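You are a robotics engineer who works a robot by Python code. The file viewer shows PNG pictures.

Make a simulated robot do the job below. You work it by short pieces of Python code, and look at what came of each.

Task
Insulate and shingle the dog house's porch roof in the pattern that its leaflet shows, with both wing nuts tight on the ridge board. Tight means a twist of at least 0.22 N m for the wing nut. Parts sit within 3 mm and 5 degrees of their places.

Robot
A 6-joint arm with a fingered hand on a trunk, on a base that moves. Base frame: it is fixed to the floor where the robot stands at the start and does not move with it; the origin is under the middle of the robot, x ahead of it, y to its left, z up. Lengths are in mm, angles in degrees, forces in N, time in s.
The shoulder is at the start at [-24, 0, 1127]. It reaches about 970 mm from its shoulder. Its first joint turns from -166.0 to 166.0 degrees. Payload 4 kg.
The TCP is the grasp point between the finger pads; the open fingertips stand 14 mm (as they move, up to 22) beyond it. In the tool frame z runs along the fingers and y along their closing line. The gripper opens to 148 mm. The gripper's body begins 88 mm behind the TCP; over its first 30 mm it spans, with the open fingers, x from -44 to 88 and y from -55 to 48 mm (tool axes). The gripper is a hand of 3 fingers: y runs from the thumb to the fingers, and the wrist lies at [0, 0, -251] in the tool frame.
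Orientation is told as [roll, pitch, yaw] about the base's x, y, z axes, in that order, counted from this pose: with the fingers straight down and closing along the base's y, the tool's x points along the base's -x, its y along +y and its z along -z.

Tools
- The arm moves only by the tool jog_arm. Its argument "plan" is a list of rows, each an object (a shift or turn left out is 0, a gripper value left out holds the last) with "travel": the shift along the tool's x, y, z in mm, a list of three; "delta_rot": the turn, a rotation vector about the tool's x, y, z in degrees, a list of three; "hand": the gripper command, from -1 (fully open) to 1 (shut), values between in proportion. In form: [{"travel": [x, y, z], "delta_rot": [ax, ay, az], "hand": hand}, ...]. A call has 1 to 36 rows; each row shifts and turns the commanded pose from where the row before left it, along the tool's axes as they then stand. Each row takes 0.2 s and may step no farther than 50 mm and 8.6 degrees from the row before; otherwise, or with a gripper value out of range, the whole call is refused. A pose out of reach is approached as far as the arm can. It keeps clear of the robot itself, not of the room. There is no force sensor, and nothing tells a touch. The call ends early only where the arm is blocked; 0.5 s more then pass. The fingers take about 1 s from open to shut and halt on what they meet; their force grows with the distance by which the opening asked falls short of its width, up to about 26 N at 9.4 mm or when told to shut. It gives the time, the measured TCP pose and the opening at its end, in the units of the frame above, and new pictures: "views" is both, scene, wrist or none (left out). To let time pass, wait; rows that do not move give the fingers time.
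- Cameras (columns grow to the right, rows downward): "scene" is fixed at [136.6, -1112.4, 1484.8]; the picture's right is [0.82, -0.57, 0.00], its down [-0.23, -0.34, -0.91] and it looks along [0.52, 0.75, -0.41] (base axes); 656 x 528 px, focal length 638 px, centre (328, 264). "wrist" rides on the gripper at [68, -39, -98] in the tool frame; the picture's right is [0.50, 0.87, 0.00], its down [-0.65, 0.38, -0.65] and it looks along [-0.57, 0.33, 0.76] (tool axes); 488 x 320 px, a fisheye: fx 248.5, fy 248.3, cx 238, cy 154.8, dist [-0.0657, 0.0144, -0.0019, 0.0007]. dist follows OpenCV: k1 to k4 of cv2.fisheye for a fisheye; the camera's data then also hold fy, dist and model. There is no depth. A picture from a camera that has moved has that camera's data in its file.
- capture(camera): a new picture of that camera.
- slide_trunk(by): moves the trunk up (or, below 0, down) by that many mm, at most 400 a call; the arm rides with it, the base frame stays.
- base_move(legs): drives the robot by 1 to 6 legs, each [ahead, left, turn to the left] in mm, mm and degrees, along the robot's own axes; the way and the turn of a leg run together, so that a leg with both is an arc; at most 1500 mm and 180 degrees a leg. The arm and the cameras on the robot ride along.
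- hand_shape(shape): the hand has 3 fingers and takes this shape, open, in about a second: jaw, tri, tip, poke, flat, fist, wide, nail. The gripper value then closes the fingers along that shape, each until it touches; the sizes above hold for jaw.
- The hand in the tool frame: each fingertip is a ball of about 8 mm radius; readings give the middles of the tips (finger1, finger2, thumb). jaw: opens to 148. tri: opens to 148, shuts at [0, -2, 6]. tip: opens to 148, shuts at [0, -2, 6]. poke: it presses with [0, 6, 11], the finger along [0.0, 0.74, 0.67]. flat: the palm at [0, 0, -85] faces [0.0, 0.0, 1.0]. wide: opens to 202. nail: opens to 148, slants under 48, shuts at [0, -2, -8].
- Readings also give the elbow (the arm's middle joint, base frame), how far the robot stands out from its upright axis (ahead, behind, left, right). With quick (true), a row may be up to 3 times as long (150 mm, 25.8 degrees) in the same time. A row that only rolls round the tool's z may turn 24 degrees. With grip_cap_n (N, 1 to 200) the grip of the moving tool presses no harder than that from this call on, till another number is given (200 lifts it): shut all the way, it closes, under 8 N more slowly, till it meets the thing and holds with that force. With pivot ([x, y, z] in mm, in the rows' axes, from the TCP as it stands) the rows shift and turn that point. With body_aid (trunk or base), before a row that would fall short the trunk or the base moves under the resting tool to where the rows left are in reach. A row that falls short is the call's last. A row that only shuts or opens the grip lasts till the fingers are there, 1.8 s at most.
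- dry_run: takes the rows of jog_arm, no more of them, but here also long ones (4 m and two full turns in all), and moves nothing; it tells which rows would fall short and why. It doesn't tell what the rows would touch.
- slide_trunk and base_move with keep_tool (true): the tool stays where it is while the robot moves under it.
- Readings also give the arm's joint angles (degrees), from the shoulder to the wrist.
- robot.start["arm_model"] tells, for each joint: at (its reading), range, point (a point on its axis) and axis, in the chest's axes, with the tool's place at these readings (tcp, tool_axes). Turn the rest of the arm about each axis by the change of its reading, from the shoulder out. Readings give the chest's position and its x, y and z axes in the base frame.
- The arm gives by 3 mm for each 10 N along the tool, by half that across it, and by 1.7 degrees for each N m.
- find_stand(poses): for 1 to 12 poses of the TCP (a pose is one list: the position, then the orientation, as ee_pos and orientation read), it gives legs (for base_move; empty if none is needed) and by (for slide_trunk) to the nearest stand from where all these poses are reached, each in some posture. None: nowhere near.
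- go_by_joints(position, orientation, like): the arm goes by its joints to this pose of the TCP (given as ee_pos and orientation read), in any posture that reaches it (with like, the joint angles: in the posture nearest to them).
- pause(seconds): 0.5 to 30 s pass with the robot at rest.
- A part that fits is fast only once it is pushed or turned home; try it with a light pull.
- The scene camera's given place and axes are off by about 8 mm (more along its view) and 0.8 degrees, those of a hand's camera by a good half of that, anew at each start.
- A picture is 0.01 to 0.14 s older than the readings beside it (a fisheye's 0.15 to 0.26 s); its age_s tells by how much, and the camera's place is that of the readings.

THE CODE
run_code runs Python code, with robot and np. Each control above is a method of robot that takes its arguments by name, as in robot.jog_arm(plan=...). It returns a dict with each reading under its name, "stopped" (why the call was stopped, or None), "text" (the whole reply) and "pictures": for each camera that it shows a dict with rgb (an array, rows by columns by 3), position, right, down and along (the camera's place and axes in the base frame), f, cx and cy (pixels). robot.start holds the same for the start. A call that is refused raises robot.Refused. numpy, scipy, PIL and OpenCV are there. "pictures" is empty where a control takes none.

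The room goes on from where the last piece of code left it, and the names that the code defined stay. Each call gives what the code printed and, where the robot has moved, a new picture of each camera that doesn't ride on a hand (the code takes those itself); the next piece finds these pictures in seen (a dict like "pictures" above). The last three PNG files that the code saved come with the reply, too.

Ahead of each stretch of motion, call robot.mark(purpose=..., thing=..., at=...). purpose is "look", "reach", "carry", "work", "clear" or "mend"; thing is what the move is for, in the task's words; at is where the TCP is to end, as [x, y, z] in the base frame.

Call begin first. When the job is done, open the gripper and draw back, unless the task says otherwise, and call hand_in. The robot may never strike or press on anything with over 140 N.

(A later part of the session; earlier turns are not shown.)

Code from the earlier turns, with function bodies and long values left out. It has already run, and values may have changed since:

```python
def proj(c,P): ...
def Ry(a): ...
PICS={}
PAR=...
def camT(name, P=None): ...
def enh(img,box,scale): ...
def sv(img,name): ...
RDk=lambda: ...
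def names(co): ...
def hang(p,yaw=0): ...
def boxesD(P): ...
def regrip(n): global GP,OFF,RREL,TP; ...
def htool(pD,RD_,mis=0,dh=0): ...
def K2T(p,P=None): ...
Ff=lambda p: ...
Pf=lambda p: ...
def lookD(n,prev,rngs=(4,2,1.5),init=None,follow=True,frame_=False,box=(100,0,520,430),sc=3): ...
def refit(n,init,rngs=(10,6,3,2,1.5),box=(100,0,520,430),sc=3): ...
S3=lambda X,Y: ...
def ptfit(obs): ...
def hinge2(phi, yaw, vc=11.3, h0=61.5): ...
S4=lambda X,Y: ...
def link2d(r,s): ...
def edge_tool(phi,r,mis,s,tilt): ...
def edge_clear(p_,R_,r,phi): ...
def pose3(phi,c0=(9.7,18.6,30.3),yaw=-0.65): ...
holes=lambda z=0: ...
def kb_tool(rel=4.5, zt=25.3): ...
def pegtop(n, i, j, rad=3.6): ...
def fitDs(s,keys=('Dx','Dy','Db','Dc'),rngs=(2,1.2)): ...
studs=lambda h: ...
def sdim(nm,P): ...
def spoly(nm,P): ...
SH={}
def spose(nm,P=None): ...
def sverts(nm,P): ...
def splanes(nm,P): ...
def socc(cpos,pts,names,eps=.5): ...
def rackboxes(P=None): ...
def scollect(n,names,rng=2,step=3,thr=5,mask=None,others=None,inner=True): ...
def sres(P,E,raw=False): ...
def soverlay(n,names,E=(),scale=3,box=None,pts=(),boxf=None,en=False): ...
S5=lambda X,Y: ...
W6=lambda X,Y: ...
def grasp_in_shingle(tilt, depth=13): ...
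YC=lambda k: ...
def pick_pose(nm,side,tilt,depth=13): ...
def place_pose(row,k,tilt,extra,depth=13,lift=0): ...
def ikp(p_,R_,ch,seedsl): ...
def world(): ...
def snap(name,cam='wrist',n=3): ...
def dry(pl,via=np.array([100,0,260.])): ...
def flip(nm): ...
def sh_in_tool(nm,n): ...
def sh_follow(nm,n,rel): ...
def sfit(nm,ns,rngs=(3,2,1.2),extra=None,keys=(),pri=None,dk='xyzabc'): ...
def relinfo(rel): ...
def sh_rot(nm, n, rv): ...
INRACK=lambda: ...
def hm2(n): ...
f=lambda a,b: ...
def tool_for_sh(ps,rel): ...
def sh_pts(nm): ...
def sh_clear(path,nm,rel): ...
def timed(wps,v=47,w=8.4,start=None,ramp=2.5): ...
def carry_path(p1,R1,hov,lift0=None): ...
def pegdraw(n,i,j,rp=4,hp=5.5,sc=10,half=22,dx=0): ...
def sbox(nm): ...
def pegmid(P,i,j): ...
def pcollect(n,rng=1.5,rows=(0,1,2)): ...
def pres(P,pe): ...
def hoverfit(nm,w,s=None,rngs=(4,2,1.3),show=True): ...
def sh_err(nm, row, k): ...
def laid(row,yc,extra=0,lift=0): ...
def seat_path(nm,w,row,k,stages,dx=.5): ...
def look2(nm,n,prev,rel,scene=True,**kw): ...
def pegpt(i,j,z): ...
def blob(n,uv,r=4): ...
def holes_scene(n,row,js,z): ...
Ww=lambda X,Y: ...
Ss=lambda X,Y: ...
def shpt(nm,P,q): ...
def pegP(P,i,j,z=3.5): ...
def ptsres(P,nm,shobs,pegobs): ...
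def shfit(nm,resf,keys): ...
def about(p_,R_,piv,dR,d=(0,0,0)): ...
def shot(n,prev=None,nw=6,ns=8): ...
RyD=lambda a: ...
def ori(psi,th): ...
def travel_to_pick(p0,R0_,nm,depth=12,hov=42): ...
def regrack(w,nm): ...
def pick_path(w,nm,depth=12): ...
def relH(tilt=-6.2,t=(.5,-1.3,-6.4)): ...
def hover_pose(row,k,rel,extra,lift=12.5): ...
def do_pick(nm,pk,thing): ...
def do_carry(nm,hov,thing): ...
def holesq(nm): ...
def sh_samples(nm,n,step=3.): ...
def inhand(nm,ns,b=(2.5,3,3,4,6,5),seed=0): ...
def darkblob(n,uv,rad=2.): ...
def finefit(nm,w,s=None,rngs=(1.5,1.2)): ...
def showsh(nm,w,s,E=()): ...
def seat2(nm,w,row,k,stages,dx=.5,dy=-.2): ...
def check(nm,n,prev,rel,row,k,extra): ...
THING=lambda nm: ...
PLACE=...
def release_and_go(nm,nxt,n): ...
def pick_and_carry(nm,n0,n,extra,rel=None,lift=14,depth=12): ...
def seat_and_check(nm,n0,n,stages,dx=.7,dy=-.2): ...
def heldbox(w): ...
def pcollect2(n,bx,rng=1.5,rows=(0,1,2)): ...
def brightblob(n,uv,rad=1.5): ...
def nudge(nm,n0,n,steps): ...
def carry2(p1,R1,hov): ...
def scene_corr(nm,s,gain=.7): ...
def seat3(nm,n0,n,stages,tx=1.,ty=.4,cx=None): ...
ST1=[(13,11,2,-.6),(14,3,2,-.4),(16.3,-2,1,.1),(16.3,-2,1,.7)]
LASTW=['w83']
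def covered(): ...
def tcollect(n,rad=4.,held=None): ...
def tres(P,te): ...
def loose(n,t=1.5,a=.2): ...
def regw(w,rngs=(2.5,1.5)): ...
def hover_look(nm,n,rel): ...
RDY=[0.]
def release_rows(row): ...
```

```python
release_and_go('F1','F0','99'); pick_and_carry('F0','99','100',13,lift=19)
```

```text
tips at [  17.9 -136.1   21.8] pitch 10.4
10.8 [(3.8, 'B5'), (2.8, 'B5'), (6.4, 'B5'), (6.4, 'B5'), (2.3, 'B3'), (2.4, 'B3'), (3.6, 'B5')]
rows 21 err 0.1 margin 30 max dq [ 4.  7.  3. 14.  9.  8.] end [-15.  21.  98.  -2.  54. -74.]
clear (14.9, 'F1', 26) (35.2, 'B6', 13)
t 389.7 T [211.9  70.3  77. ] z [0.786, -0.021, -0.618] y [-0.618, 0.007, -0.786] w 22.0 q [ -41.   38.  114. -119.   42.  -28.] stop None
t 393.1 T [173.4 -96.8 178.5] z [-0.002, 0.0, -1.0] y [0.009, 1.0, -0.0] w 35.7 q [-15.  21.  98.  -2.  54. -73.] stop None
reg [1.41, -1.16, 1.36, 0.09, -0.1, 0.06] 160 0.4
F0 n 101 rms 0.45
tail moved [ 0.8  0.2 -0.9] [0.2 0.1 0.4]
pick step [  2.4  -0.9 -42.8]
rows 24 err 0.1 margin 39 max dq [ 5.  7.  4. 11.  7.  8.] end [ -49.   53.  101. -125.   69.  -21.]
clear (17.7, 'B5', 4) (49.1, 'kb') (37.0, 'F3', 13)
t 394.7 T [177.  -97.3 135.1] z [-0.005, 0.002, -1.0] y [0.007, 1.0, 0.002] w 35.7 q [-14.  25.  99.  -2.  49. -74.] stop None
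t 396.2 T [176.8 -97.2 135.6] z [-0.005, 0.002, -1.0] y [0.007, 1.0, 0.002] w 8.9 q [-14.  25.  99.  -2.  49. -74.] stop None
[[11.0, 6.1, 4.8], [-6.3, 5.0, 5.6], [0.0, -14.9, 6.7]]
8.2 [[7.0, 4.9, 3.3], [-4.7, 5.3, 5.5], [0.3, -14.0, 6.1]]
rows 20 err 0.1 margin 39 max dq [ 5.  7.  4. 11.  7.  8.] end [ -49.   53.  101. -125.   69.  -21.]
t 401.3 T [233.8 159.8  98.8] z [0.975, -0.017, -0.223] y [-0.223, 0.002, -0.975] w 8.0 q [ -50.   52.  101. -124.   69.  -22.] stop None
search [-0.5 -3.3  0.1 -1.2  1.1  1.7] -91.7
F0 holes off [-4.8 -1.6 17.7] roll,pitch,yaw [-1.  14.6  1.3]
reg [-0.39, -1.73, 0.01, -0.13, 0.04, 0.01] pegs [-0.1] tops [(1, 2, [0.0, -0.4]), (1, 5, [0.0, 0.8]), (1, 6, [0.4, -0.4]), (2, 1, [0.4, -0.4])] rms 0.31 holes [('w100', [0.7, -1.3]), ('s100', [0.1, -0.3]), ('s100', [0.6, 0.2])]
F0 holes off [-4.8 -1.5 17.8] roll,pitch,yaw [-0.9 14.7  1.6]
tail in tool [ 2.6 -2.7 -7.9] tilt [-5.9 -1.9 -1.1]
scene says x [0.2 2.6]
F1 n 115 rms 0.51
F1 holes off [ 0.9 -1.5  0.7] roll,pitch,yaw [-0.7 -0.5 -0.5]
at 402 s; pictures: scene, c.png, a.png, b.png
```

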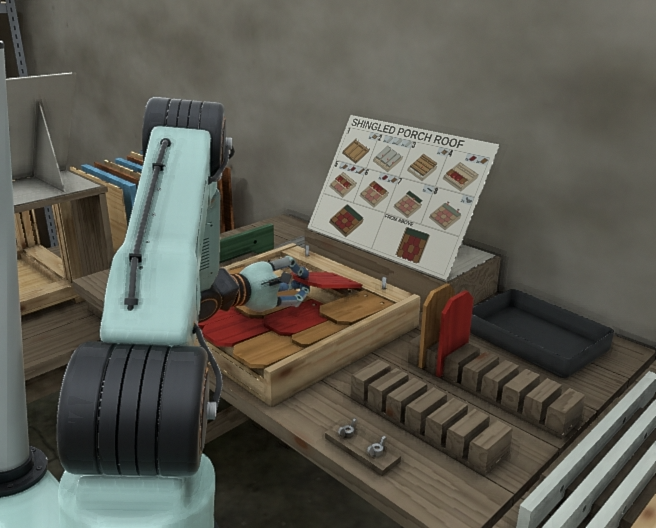

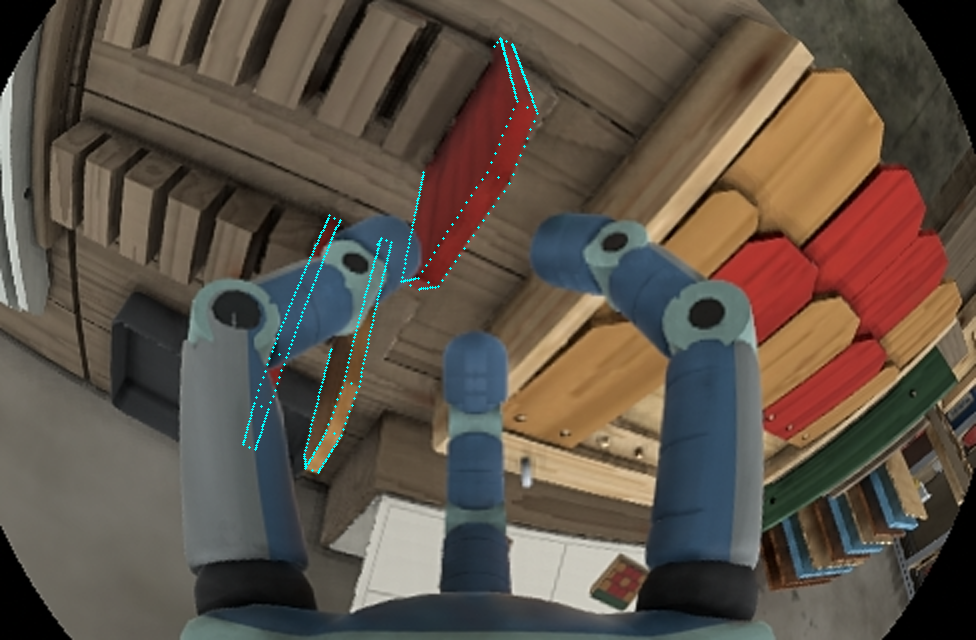

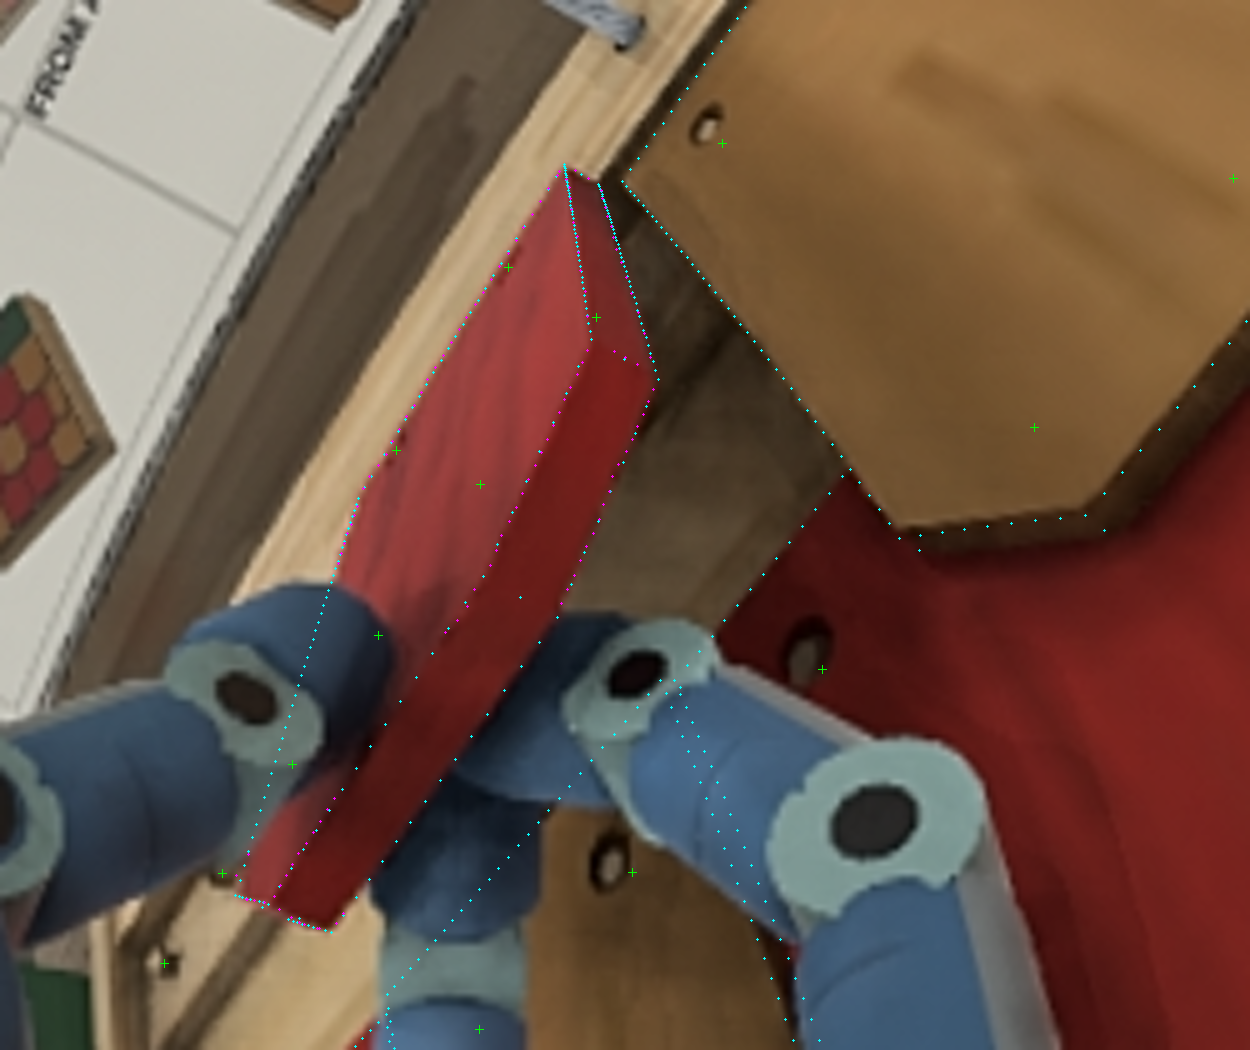

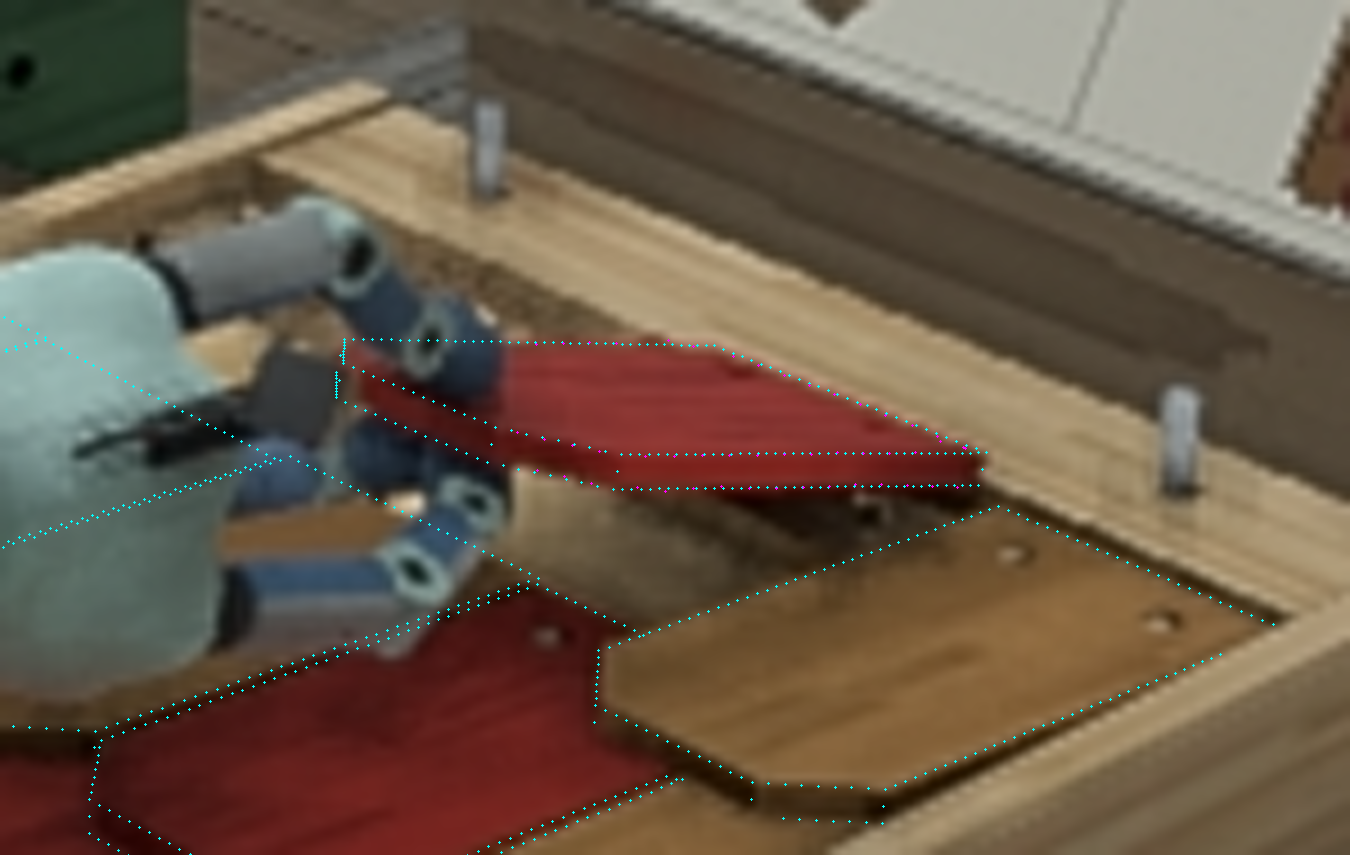

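```python
seat3('F0','100','101',ST1,tx=.8,ty=0.,cx=.5); LASTW[0]='w101'
```

```text
(1.3, 'B5')
rows 6 err 0.0 margin 40 max dq [0. 2. 2. 1. 3. 1.] end [ -50.   55.   98. -121.   67.  -23.]
t 403.1 T [237.9 164.5  80.2] z [0.969, -0.035, -0.245] y [-0.244, 0.025, -0.969] w 8.0 q [ -50.   55.   98. -122.   68.  -22.] stop None
F0 holes off [ 0.7  1.8 -1.5] roll,pitch,yaw [-0.  15.6  0.3]
search [-1.1 -0.1  0.1  0.3 -1.4 -1.7] -95.0
reg [0.63, -2.24, -1.28, -0.12, -0.06, -0.02] pegs [-0.1] tops [(1, 2, [-0.4, -0.8]), (1, 5, [0.4, 0.4]), (1, 6, [0.0, 0.0]), (2, 1, [0.0, 0.0])] rms 0.43 holes [('w101', [0.3, -1.0]), ('s101', [1.8, -0.8]), ('s101', [-0.1, -1.3])]
F0 holes off [ 1.7 -2.3  7.3] roll,pitch,yaw [ 0.  11.3 -1.3]
tail in tool [ 2.5 -2.2 -9.1] tilt [-1.8 -0.2 -0.8]
at 404 s; pictures: scene, a.png, b.png, c.png
```

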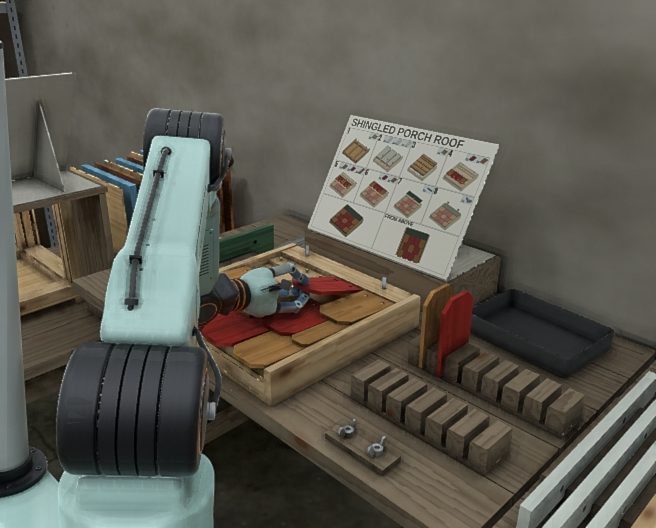

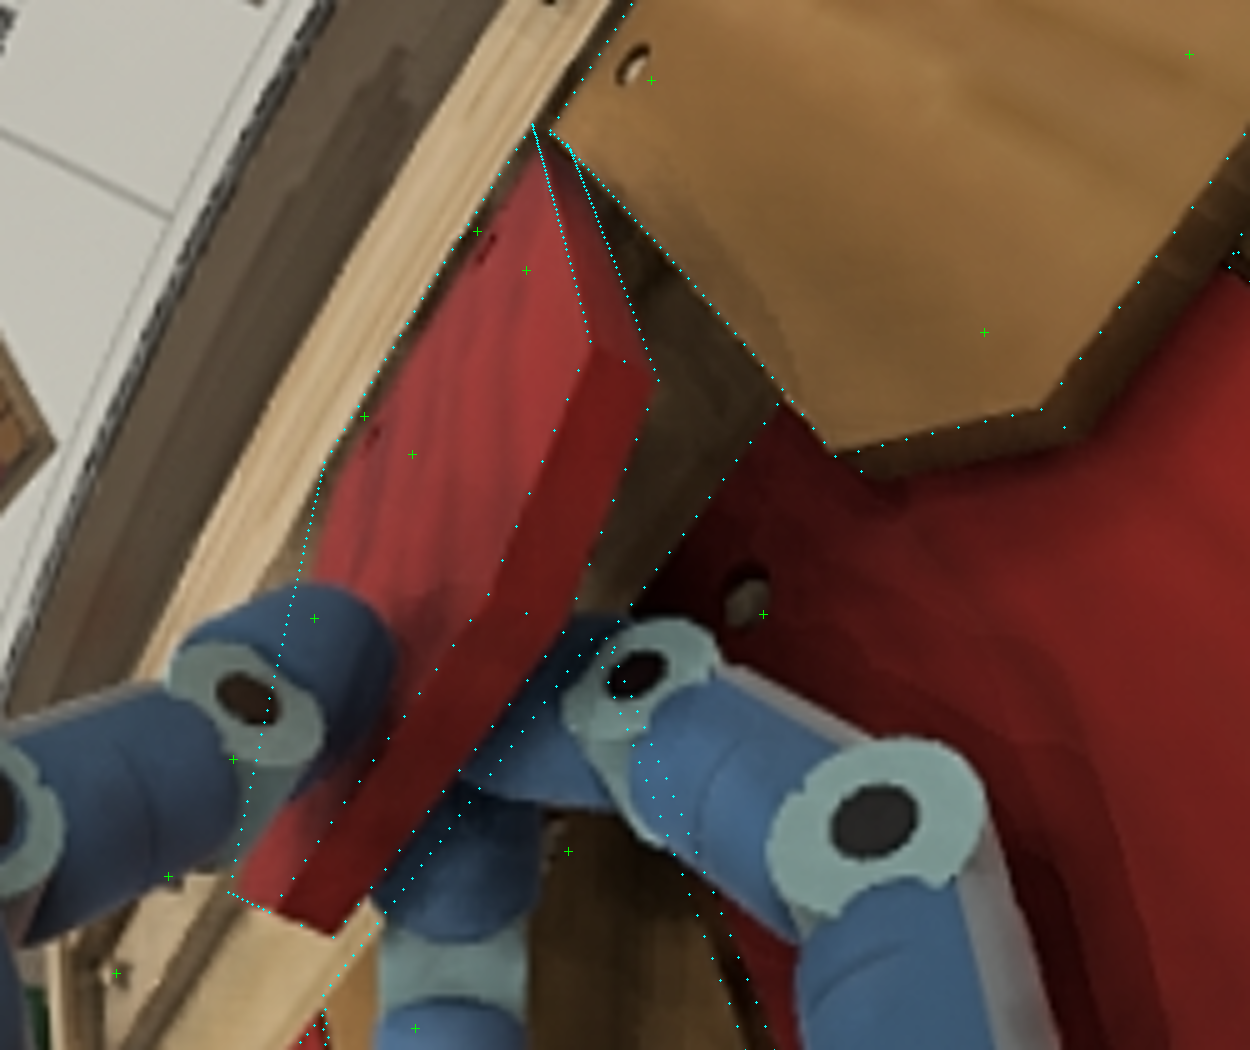

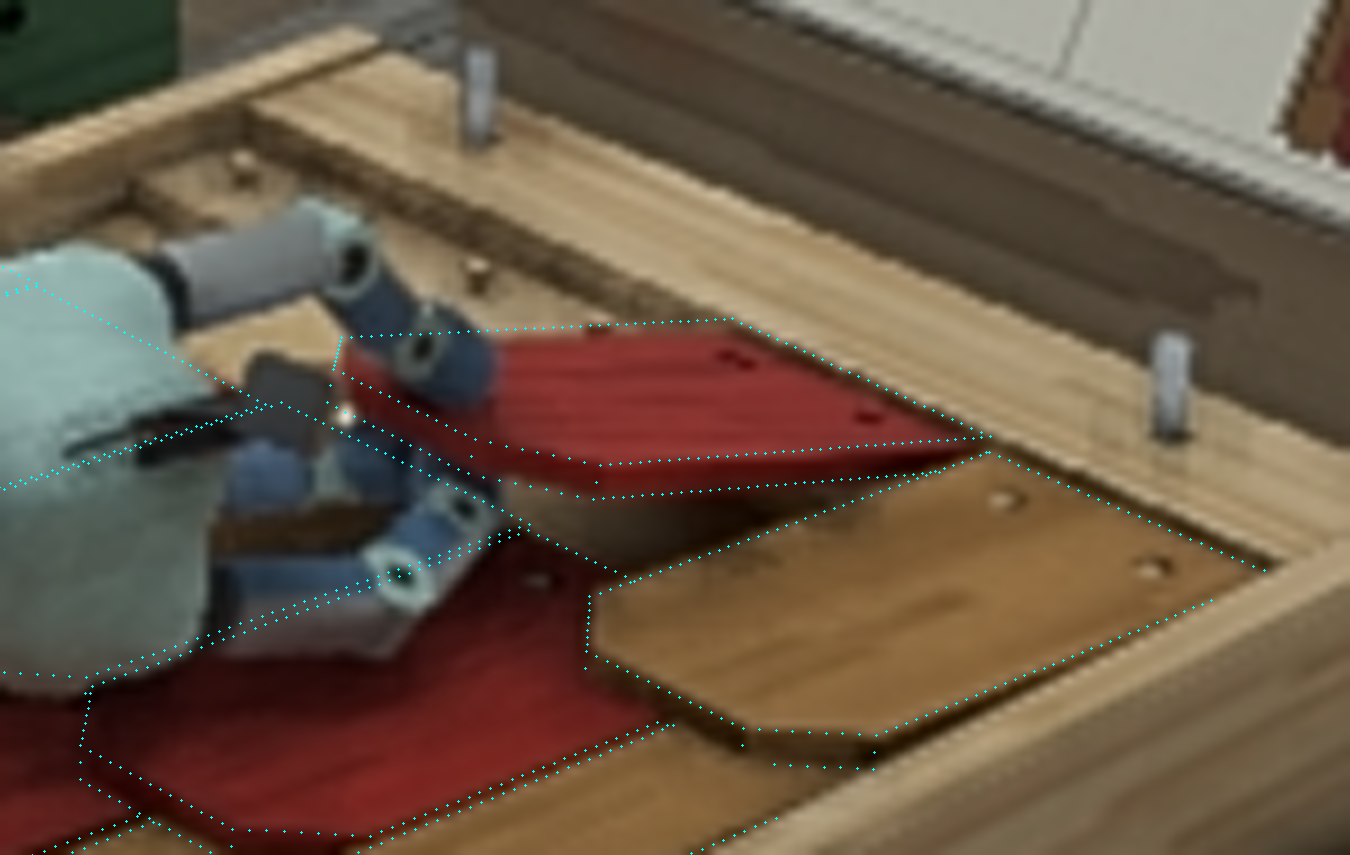

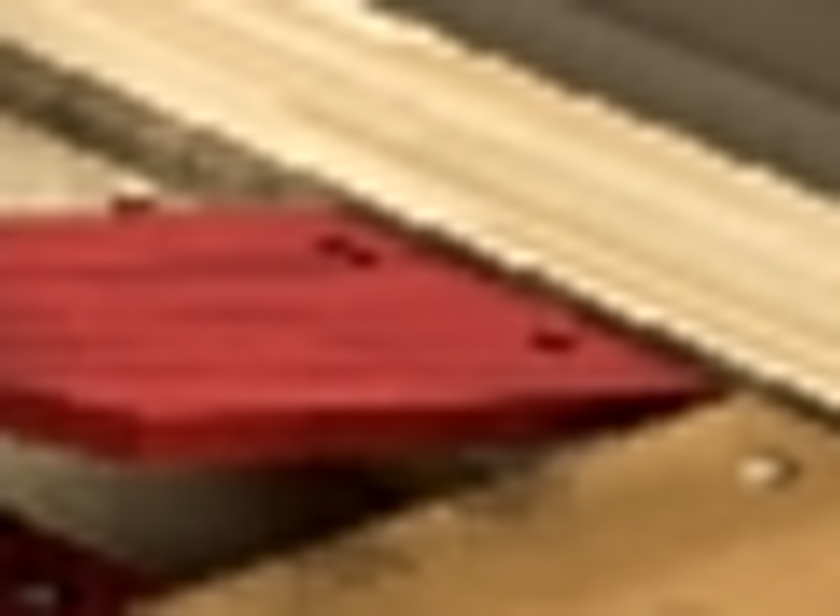

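```python
ps=laid(2,YC(-1),13.2,3.6); SH['F0']=(ps[0]+RDk()@[1.8,0,0],ps[1])
E=finefit('F0','w101','s101',(1.3,1.2)); sh_err('F0',2,-1); showsh('F0','w101','s101',E)
```

```text
reg [0.66, -1.57, -1.06, -0.2, 0.0, -0.12] pegs [-0.1] tops [(1, 2, [0.0, 0.0]), (1, 5, [0.4, 1.2]), (1, 6, [0.4, 0.8]), (2, 1, [0.4, 0.4])] rms 0.27 holes [('w101', [0.2, -0.4]), ('s101', [-0.1, -0.2])]
F0 holes off [1.7 1.2 3.6] roll,pitch,yaw [ 0.1 12.8 -0.2]
at 404 s; pictures: a.png, b.png
```

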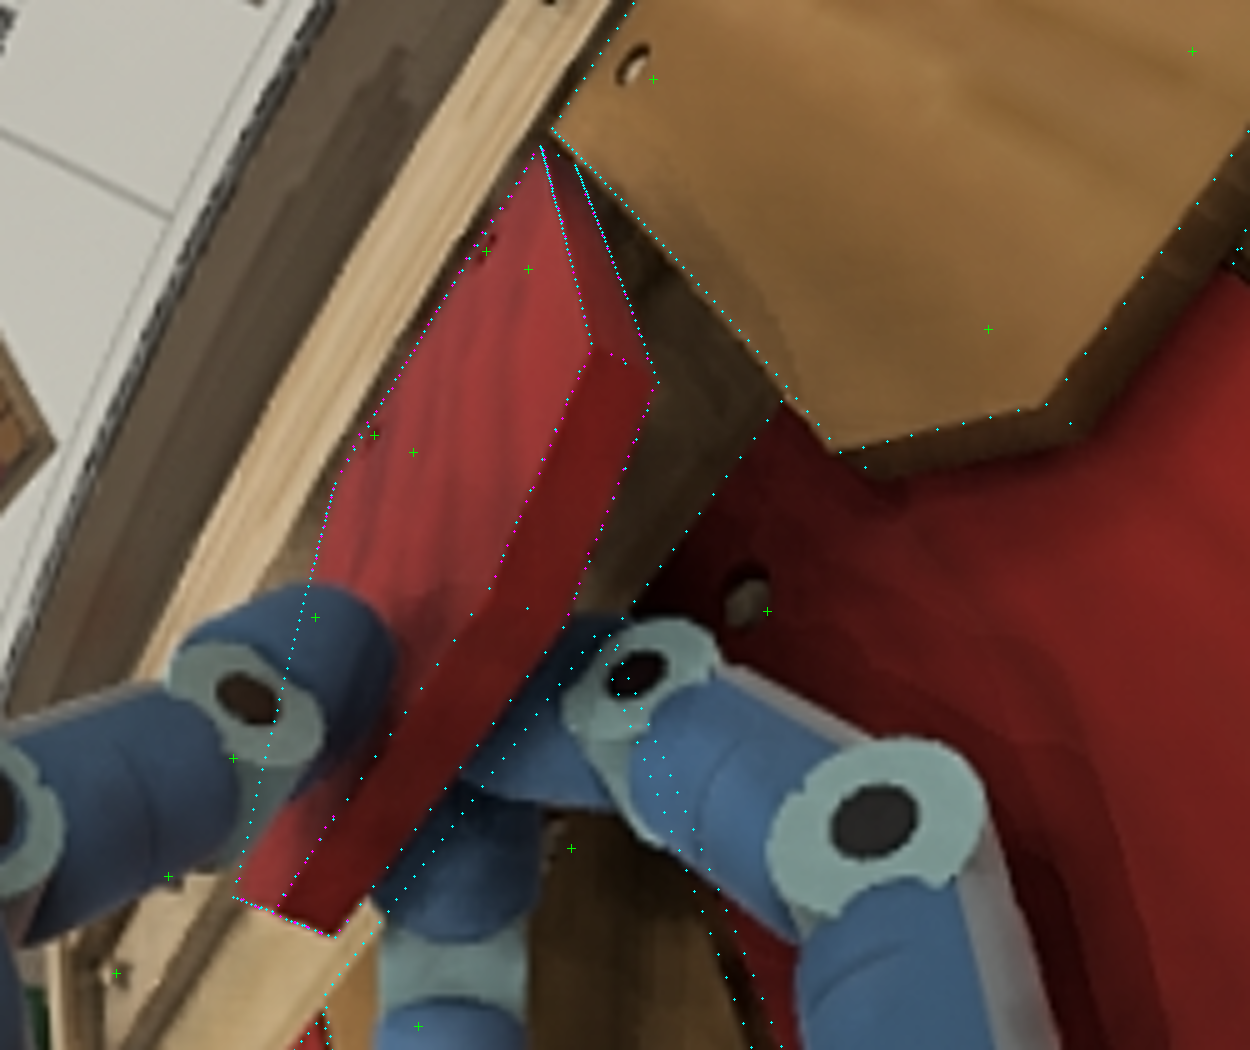

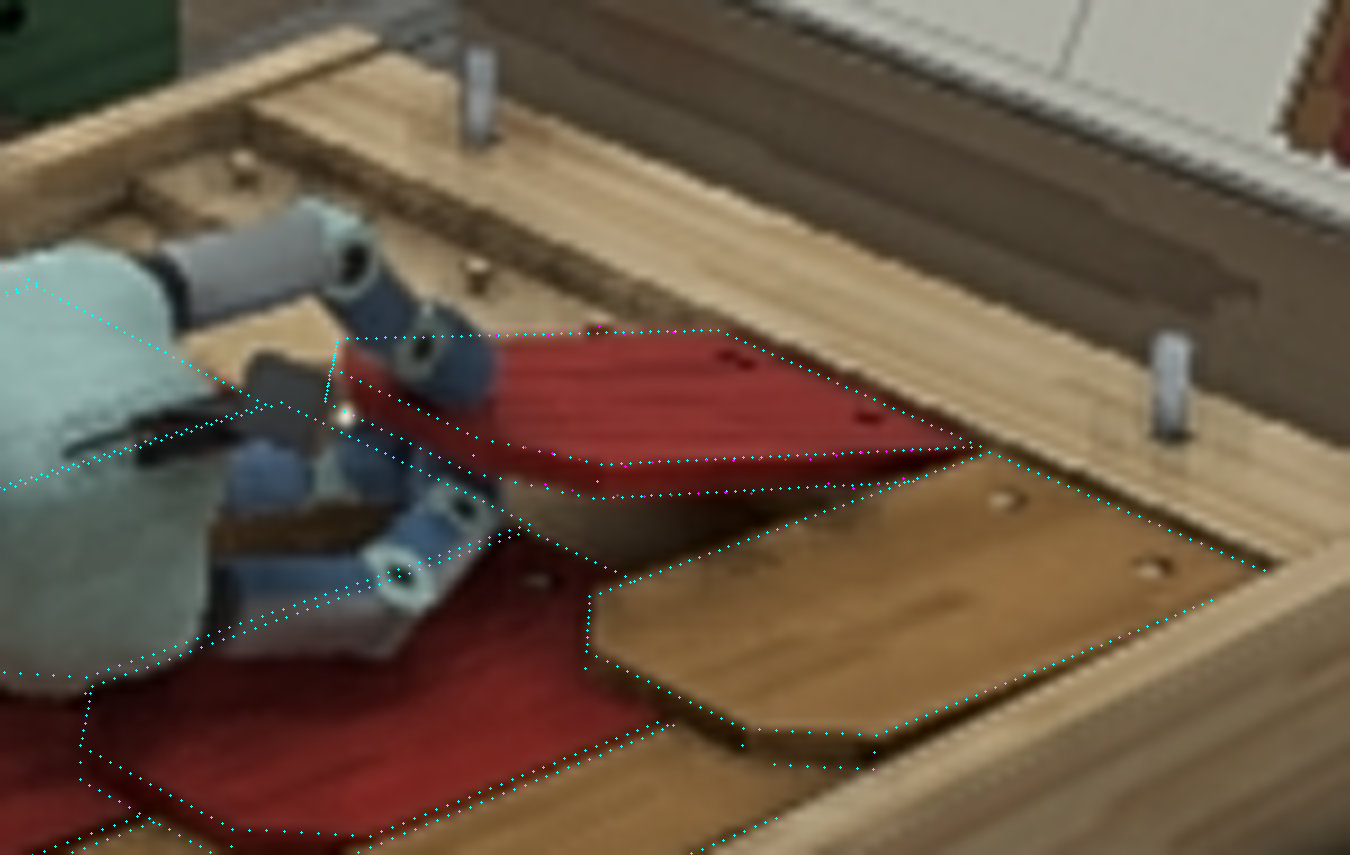

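```python
def check(nm,n,prev,rel,row,k,extra):
    shot(n,prev); w,s='w'+n,'s'+n
    sh_follow(nm,w,rel); regw(w,(4,2.5,1.5)); sh_follow(nm,w,rel)
    d,a=sh_err(nm,row,k); p_,R_=SH[nm]; piv=p_+R_@[12,0,4]; dR=R_@Ry(np.degrees((d[2]-4)/121.))@R_.T; SH[nm]=(piv+dR@(p_-piv),dR@R_)
    inhand(nm,[w,s],b=(1.,1,1,1.5,1,1)); E=finefit(nm,w,s); d,a=sh_err(nm,row,k); relinfo(sh_in_tool(nm,w)); showsh(nm,w,s,())
    m=proj(camT(s),shpt(nm,PAR,[125,0,4]))[0].round().astype(int); sv(enh(PICS[s]['rgb'],(m[0]-30,m[1]-22,m[0]+30,m[1]+22),14),'c.png'); return d,a
release_and_go('F0','B1','102'); pick_and_carry('B1','102','103',13,lift=19)
```

```text
tips at [ 18.  -41.3  20.4] pitch 9.6
10.8 [(1.4, 'B5'), (0.3, 'B5'), (4.6, 'B5'), (5.8, 'B5'), (2.5, 'B5'), (2.6, 'B5'), (3.8, 'B5')]
rows 21 err 0.2 margin 39 max dq [ 5.  6.  8. 10.  8.  6.] end [ -7.  45.  53.  -1.  74. -82.]
clear (12.5, 'F0', 26) (26.2, 'F3', 13)
t 405.9 T [217.  165.8  73.6] z [0.78, -0.041, -0.624] y [-0.623, 0.03, -0.782] w 24.1 q [ -48.   45.   98. -100.   43.  -43.] stop None
t 409.4 T [ 335.1 -138.3  180.9] z [-0.009, -0.007, -1.0] y [0.007, 1.0, -0.007] w 35.0 q [ -7.  46.  53.  -1.  75. -82.] stop None
reg [1.49, -0.19, 0.91, -0.03, 0.39, 0.09] 177 0.35
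B1 n 93 rms 0.34
tail moved [ 0.2 -0.  -0.2] [ 0.3 -0.1 -0. ]
pick step [ -0.7   0.1 -43.1]
rows 24 err 0.2 margin 25 max dq [ 5.  6.  6. 10.  7.  7.] end [ -55.   60.   84. -115.   66.  -33.]
clear (14.5, 'B0', 9) (24.8, 'B0') (36.9, 'F5', 13)
t 411.0 T [ 335.4 -139.6  137. ] z [0.005, 0.007, -1.0] y [0.014, 1.0, 0.007] w 35.0 q [ -7.  47.  57.  -1.  68. -82.] stop None
t 412.5 T [ 335.5 -139.6  137. ] z [0.007, 0.007, -1.0] y [0.014, 1.0, 0.007] w 6.6 q [ -7.  47.  57.  -1.  68. -82.] stop None
[[9.5, 5.9, 4.8], [-5.5, 6.1, 5.4], [0.2, -14.2, 6.8]]
6.1 [[6.5, 5.9, 3.4], [-5.2, 4.9, 4.8], [1.2, -13.4, 6.4]]
rows 20 err 0.1 margin 25 max dq [ 5.  6.  6. 10.  7.  7.] end [ -55.   60.   84. -115.   66.  -33.]
t 417.5 T [234.7 250.5  96.9] z [0.975, -0.015, -0.22] y [-0.22, 0.005, -0.976] w 7.5 q [ -55.   60.   83. -115.   66.  -33.] stop None
search [ 0.3 -2.6 -0.3 -1.4  1.1  1. ] -90.9
B1 holes off [-2.8 -0.6 15.5] roll,pitch,yaw [-1.2 14.2  1. ]
reg [-0.51, -1.88, 0.11, -0.08, 0.05, 0.12] pegs [] tops [(1, 4, [0.4, 0.4]), (1, 5, [0.0, 0.4]), (1, 7, [0.0, 0.4]), (2, 3, [1.2, 0.0])] rms 0.26 holes [('w103', [0.7, -1.2]), ('w103', [-0.0, 0.0]), ('s103', [0.3, -0.2]), ('s103', [-0.0, -0.2])]
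B1 holes off [-2.4 -0.8 15.4] roll,pitch,yaw [-1.3 14.3  0.5]
tail in tool [ 0.6 -1.9 -6.4] tilt [-5.9 -0.6 -1.2]
scene says x [ 0.6 -1. ]
F0 n 101 rms 0.42
F0 holes off [ 2.2 -0.  -0.7] roll,pitch,yaw [0.6 0.  0. ]
at 418 s; pictures: scene, c.png, a.png, b.png
```

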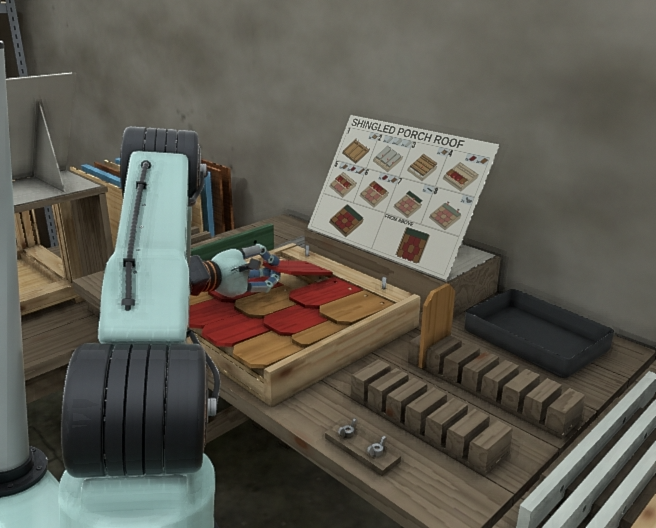

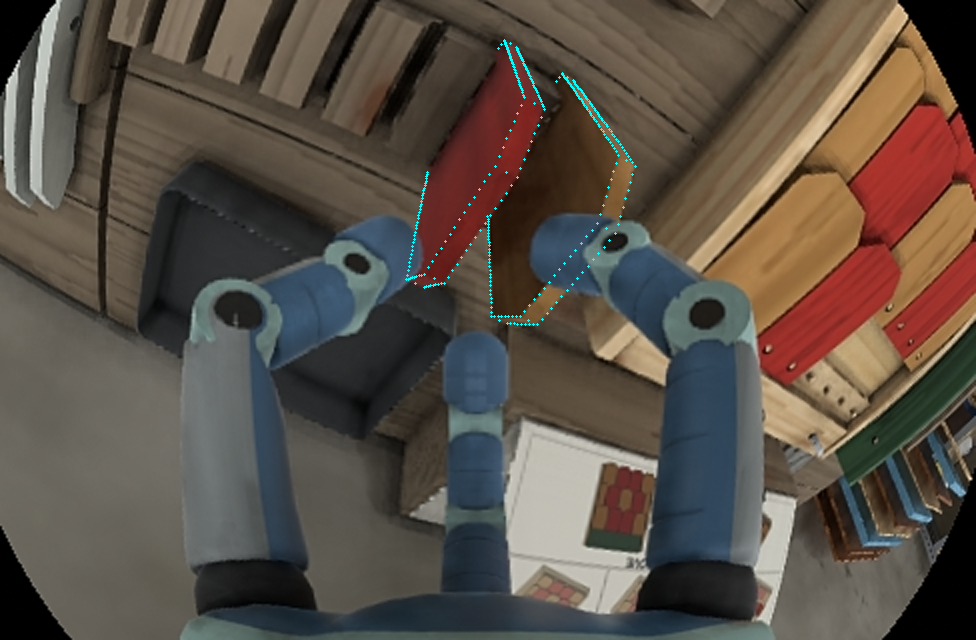

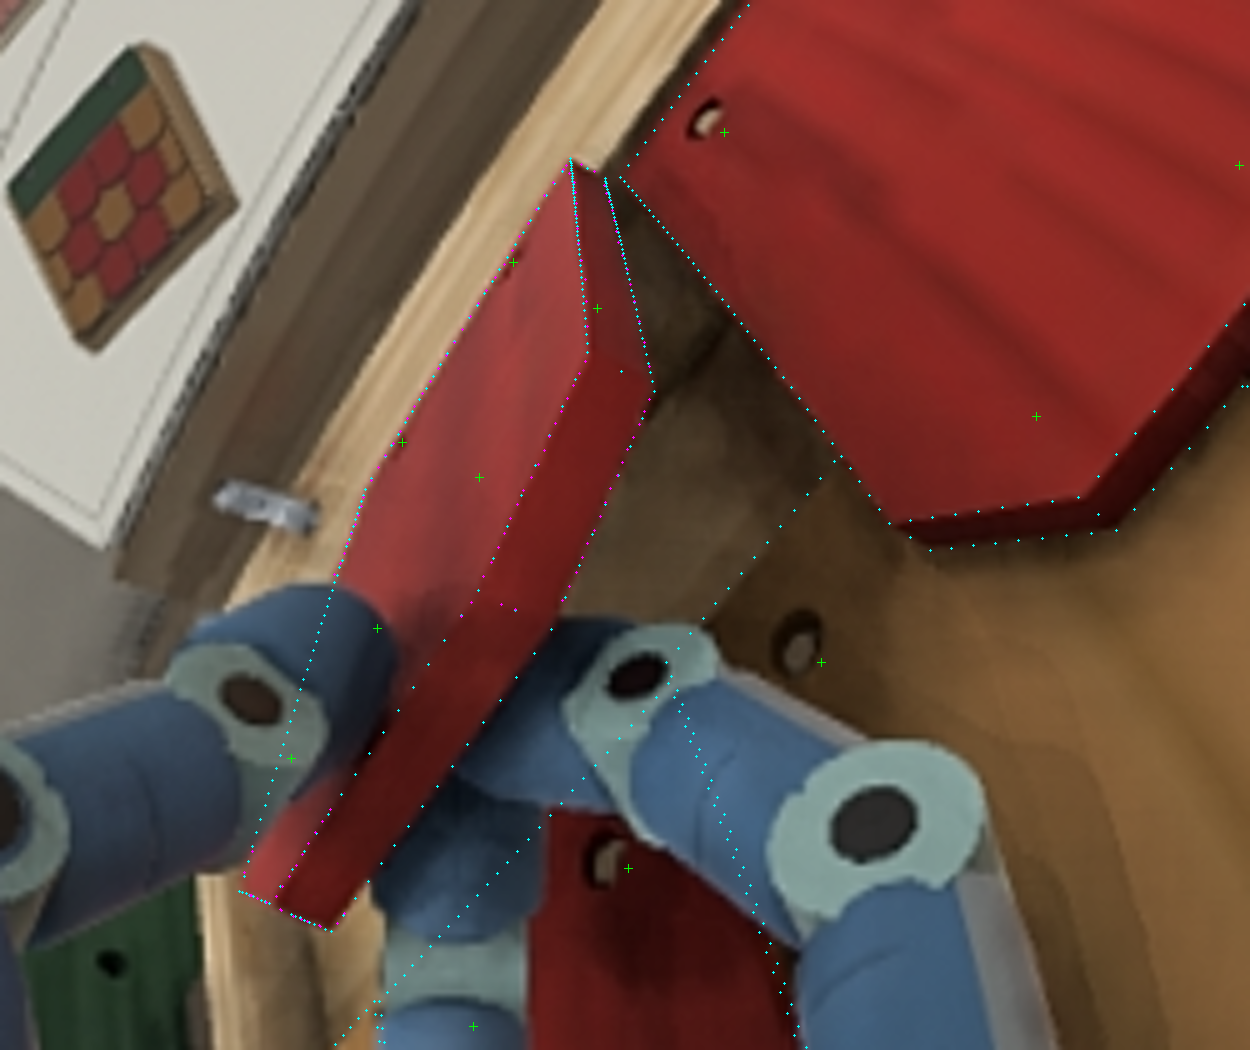

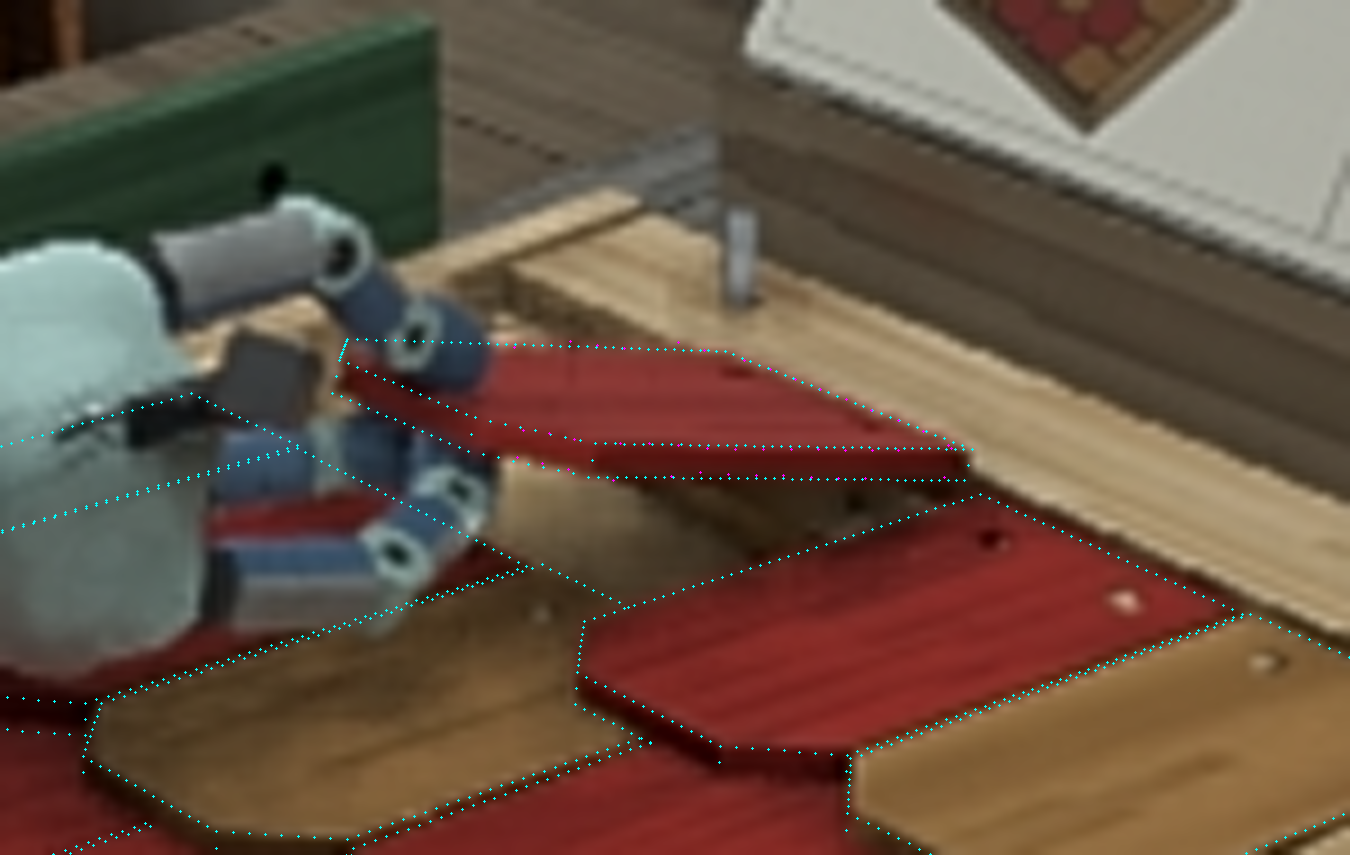

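```python
ST2=[(13.8,11,2,-.6),(14.8,3,2,-.4),(17,-2,1,.1),(17,-2,1,.7)]
seat3('B1','103','104',ST2,tx=.9,ty=.2); LASTW[0]='w104'
```

```text
scene says x [ 0.6 -1. ]
(5.2, 'B4')
rows 6 err 0.0 margin 48 max dq [0. 1. 1. 2. 2. 1.] end [ -55.   60.   82. -113.   64.  -34.]
t 419.6 T [239.7 252.9  85.5] z [0.966, -0.022, -0.257] y [-0.256, 0.027, -0.966] w 7.6 q [ -55.   61.   82. -113.   64.  -33.] stop None
B1 holes off [ 1.8  0.9 -0.2] roll,pitch,yaw [ 0.  16.4  0.2]
search [-1.  -1.   0.5  0.  -1.  -0.9] -88.4
reg [0.52, -1.99, -0.6, 0.1, -0.02, -0.04] pegs [] tops [(1, 4, [0.4, 0.0]), (1, 7, [0.4, 0.4]), (2, 3, [0.4, 0.0])] rms 0.45 holes [('w104', [0.1, -1.5]), ('w104', [-0.2, 0.4]), ('s104', [0.5, -0.6])]
B1 holes off [ 3.  -3.2  7.5] roll,pitch,yaw [ 0.1 12.9 -1.4]
tail in tool [ 0.9 -1.7 -7.4] tilt [-2.3  1.1 -0.9]
at 420 s; pictures: scene, a.png, b.png, c.png
```

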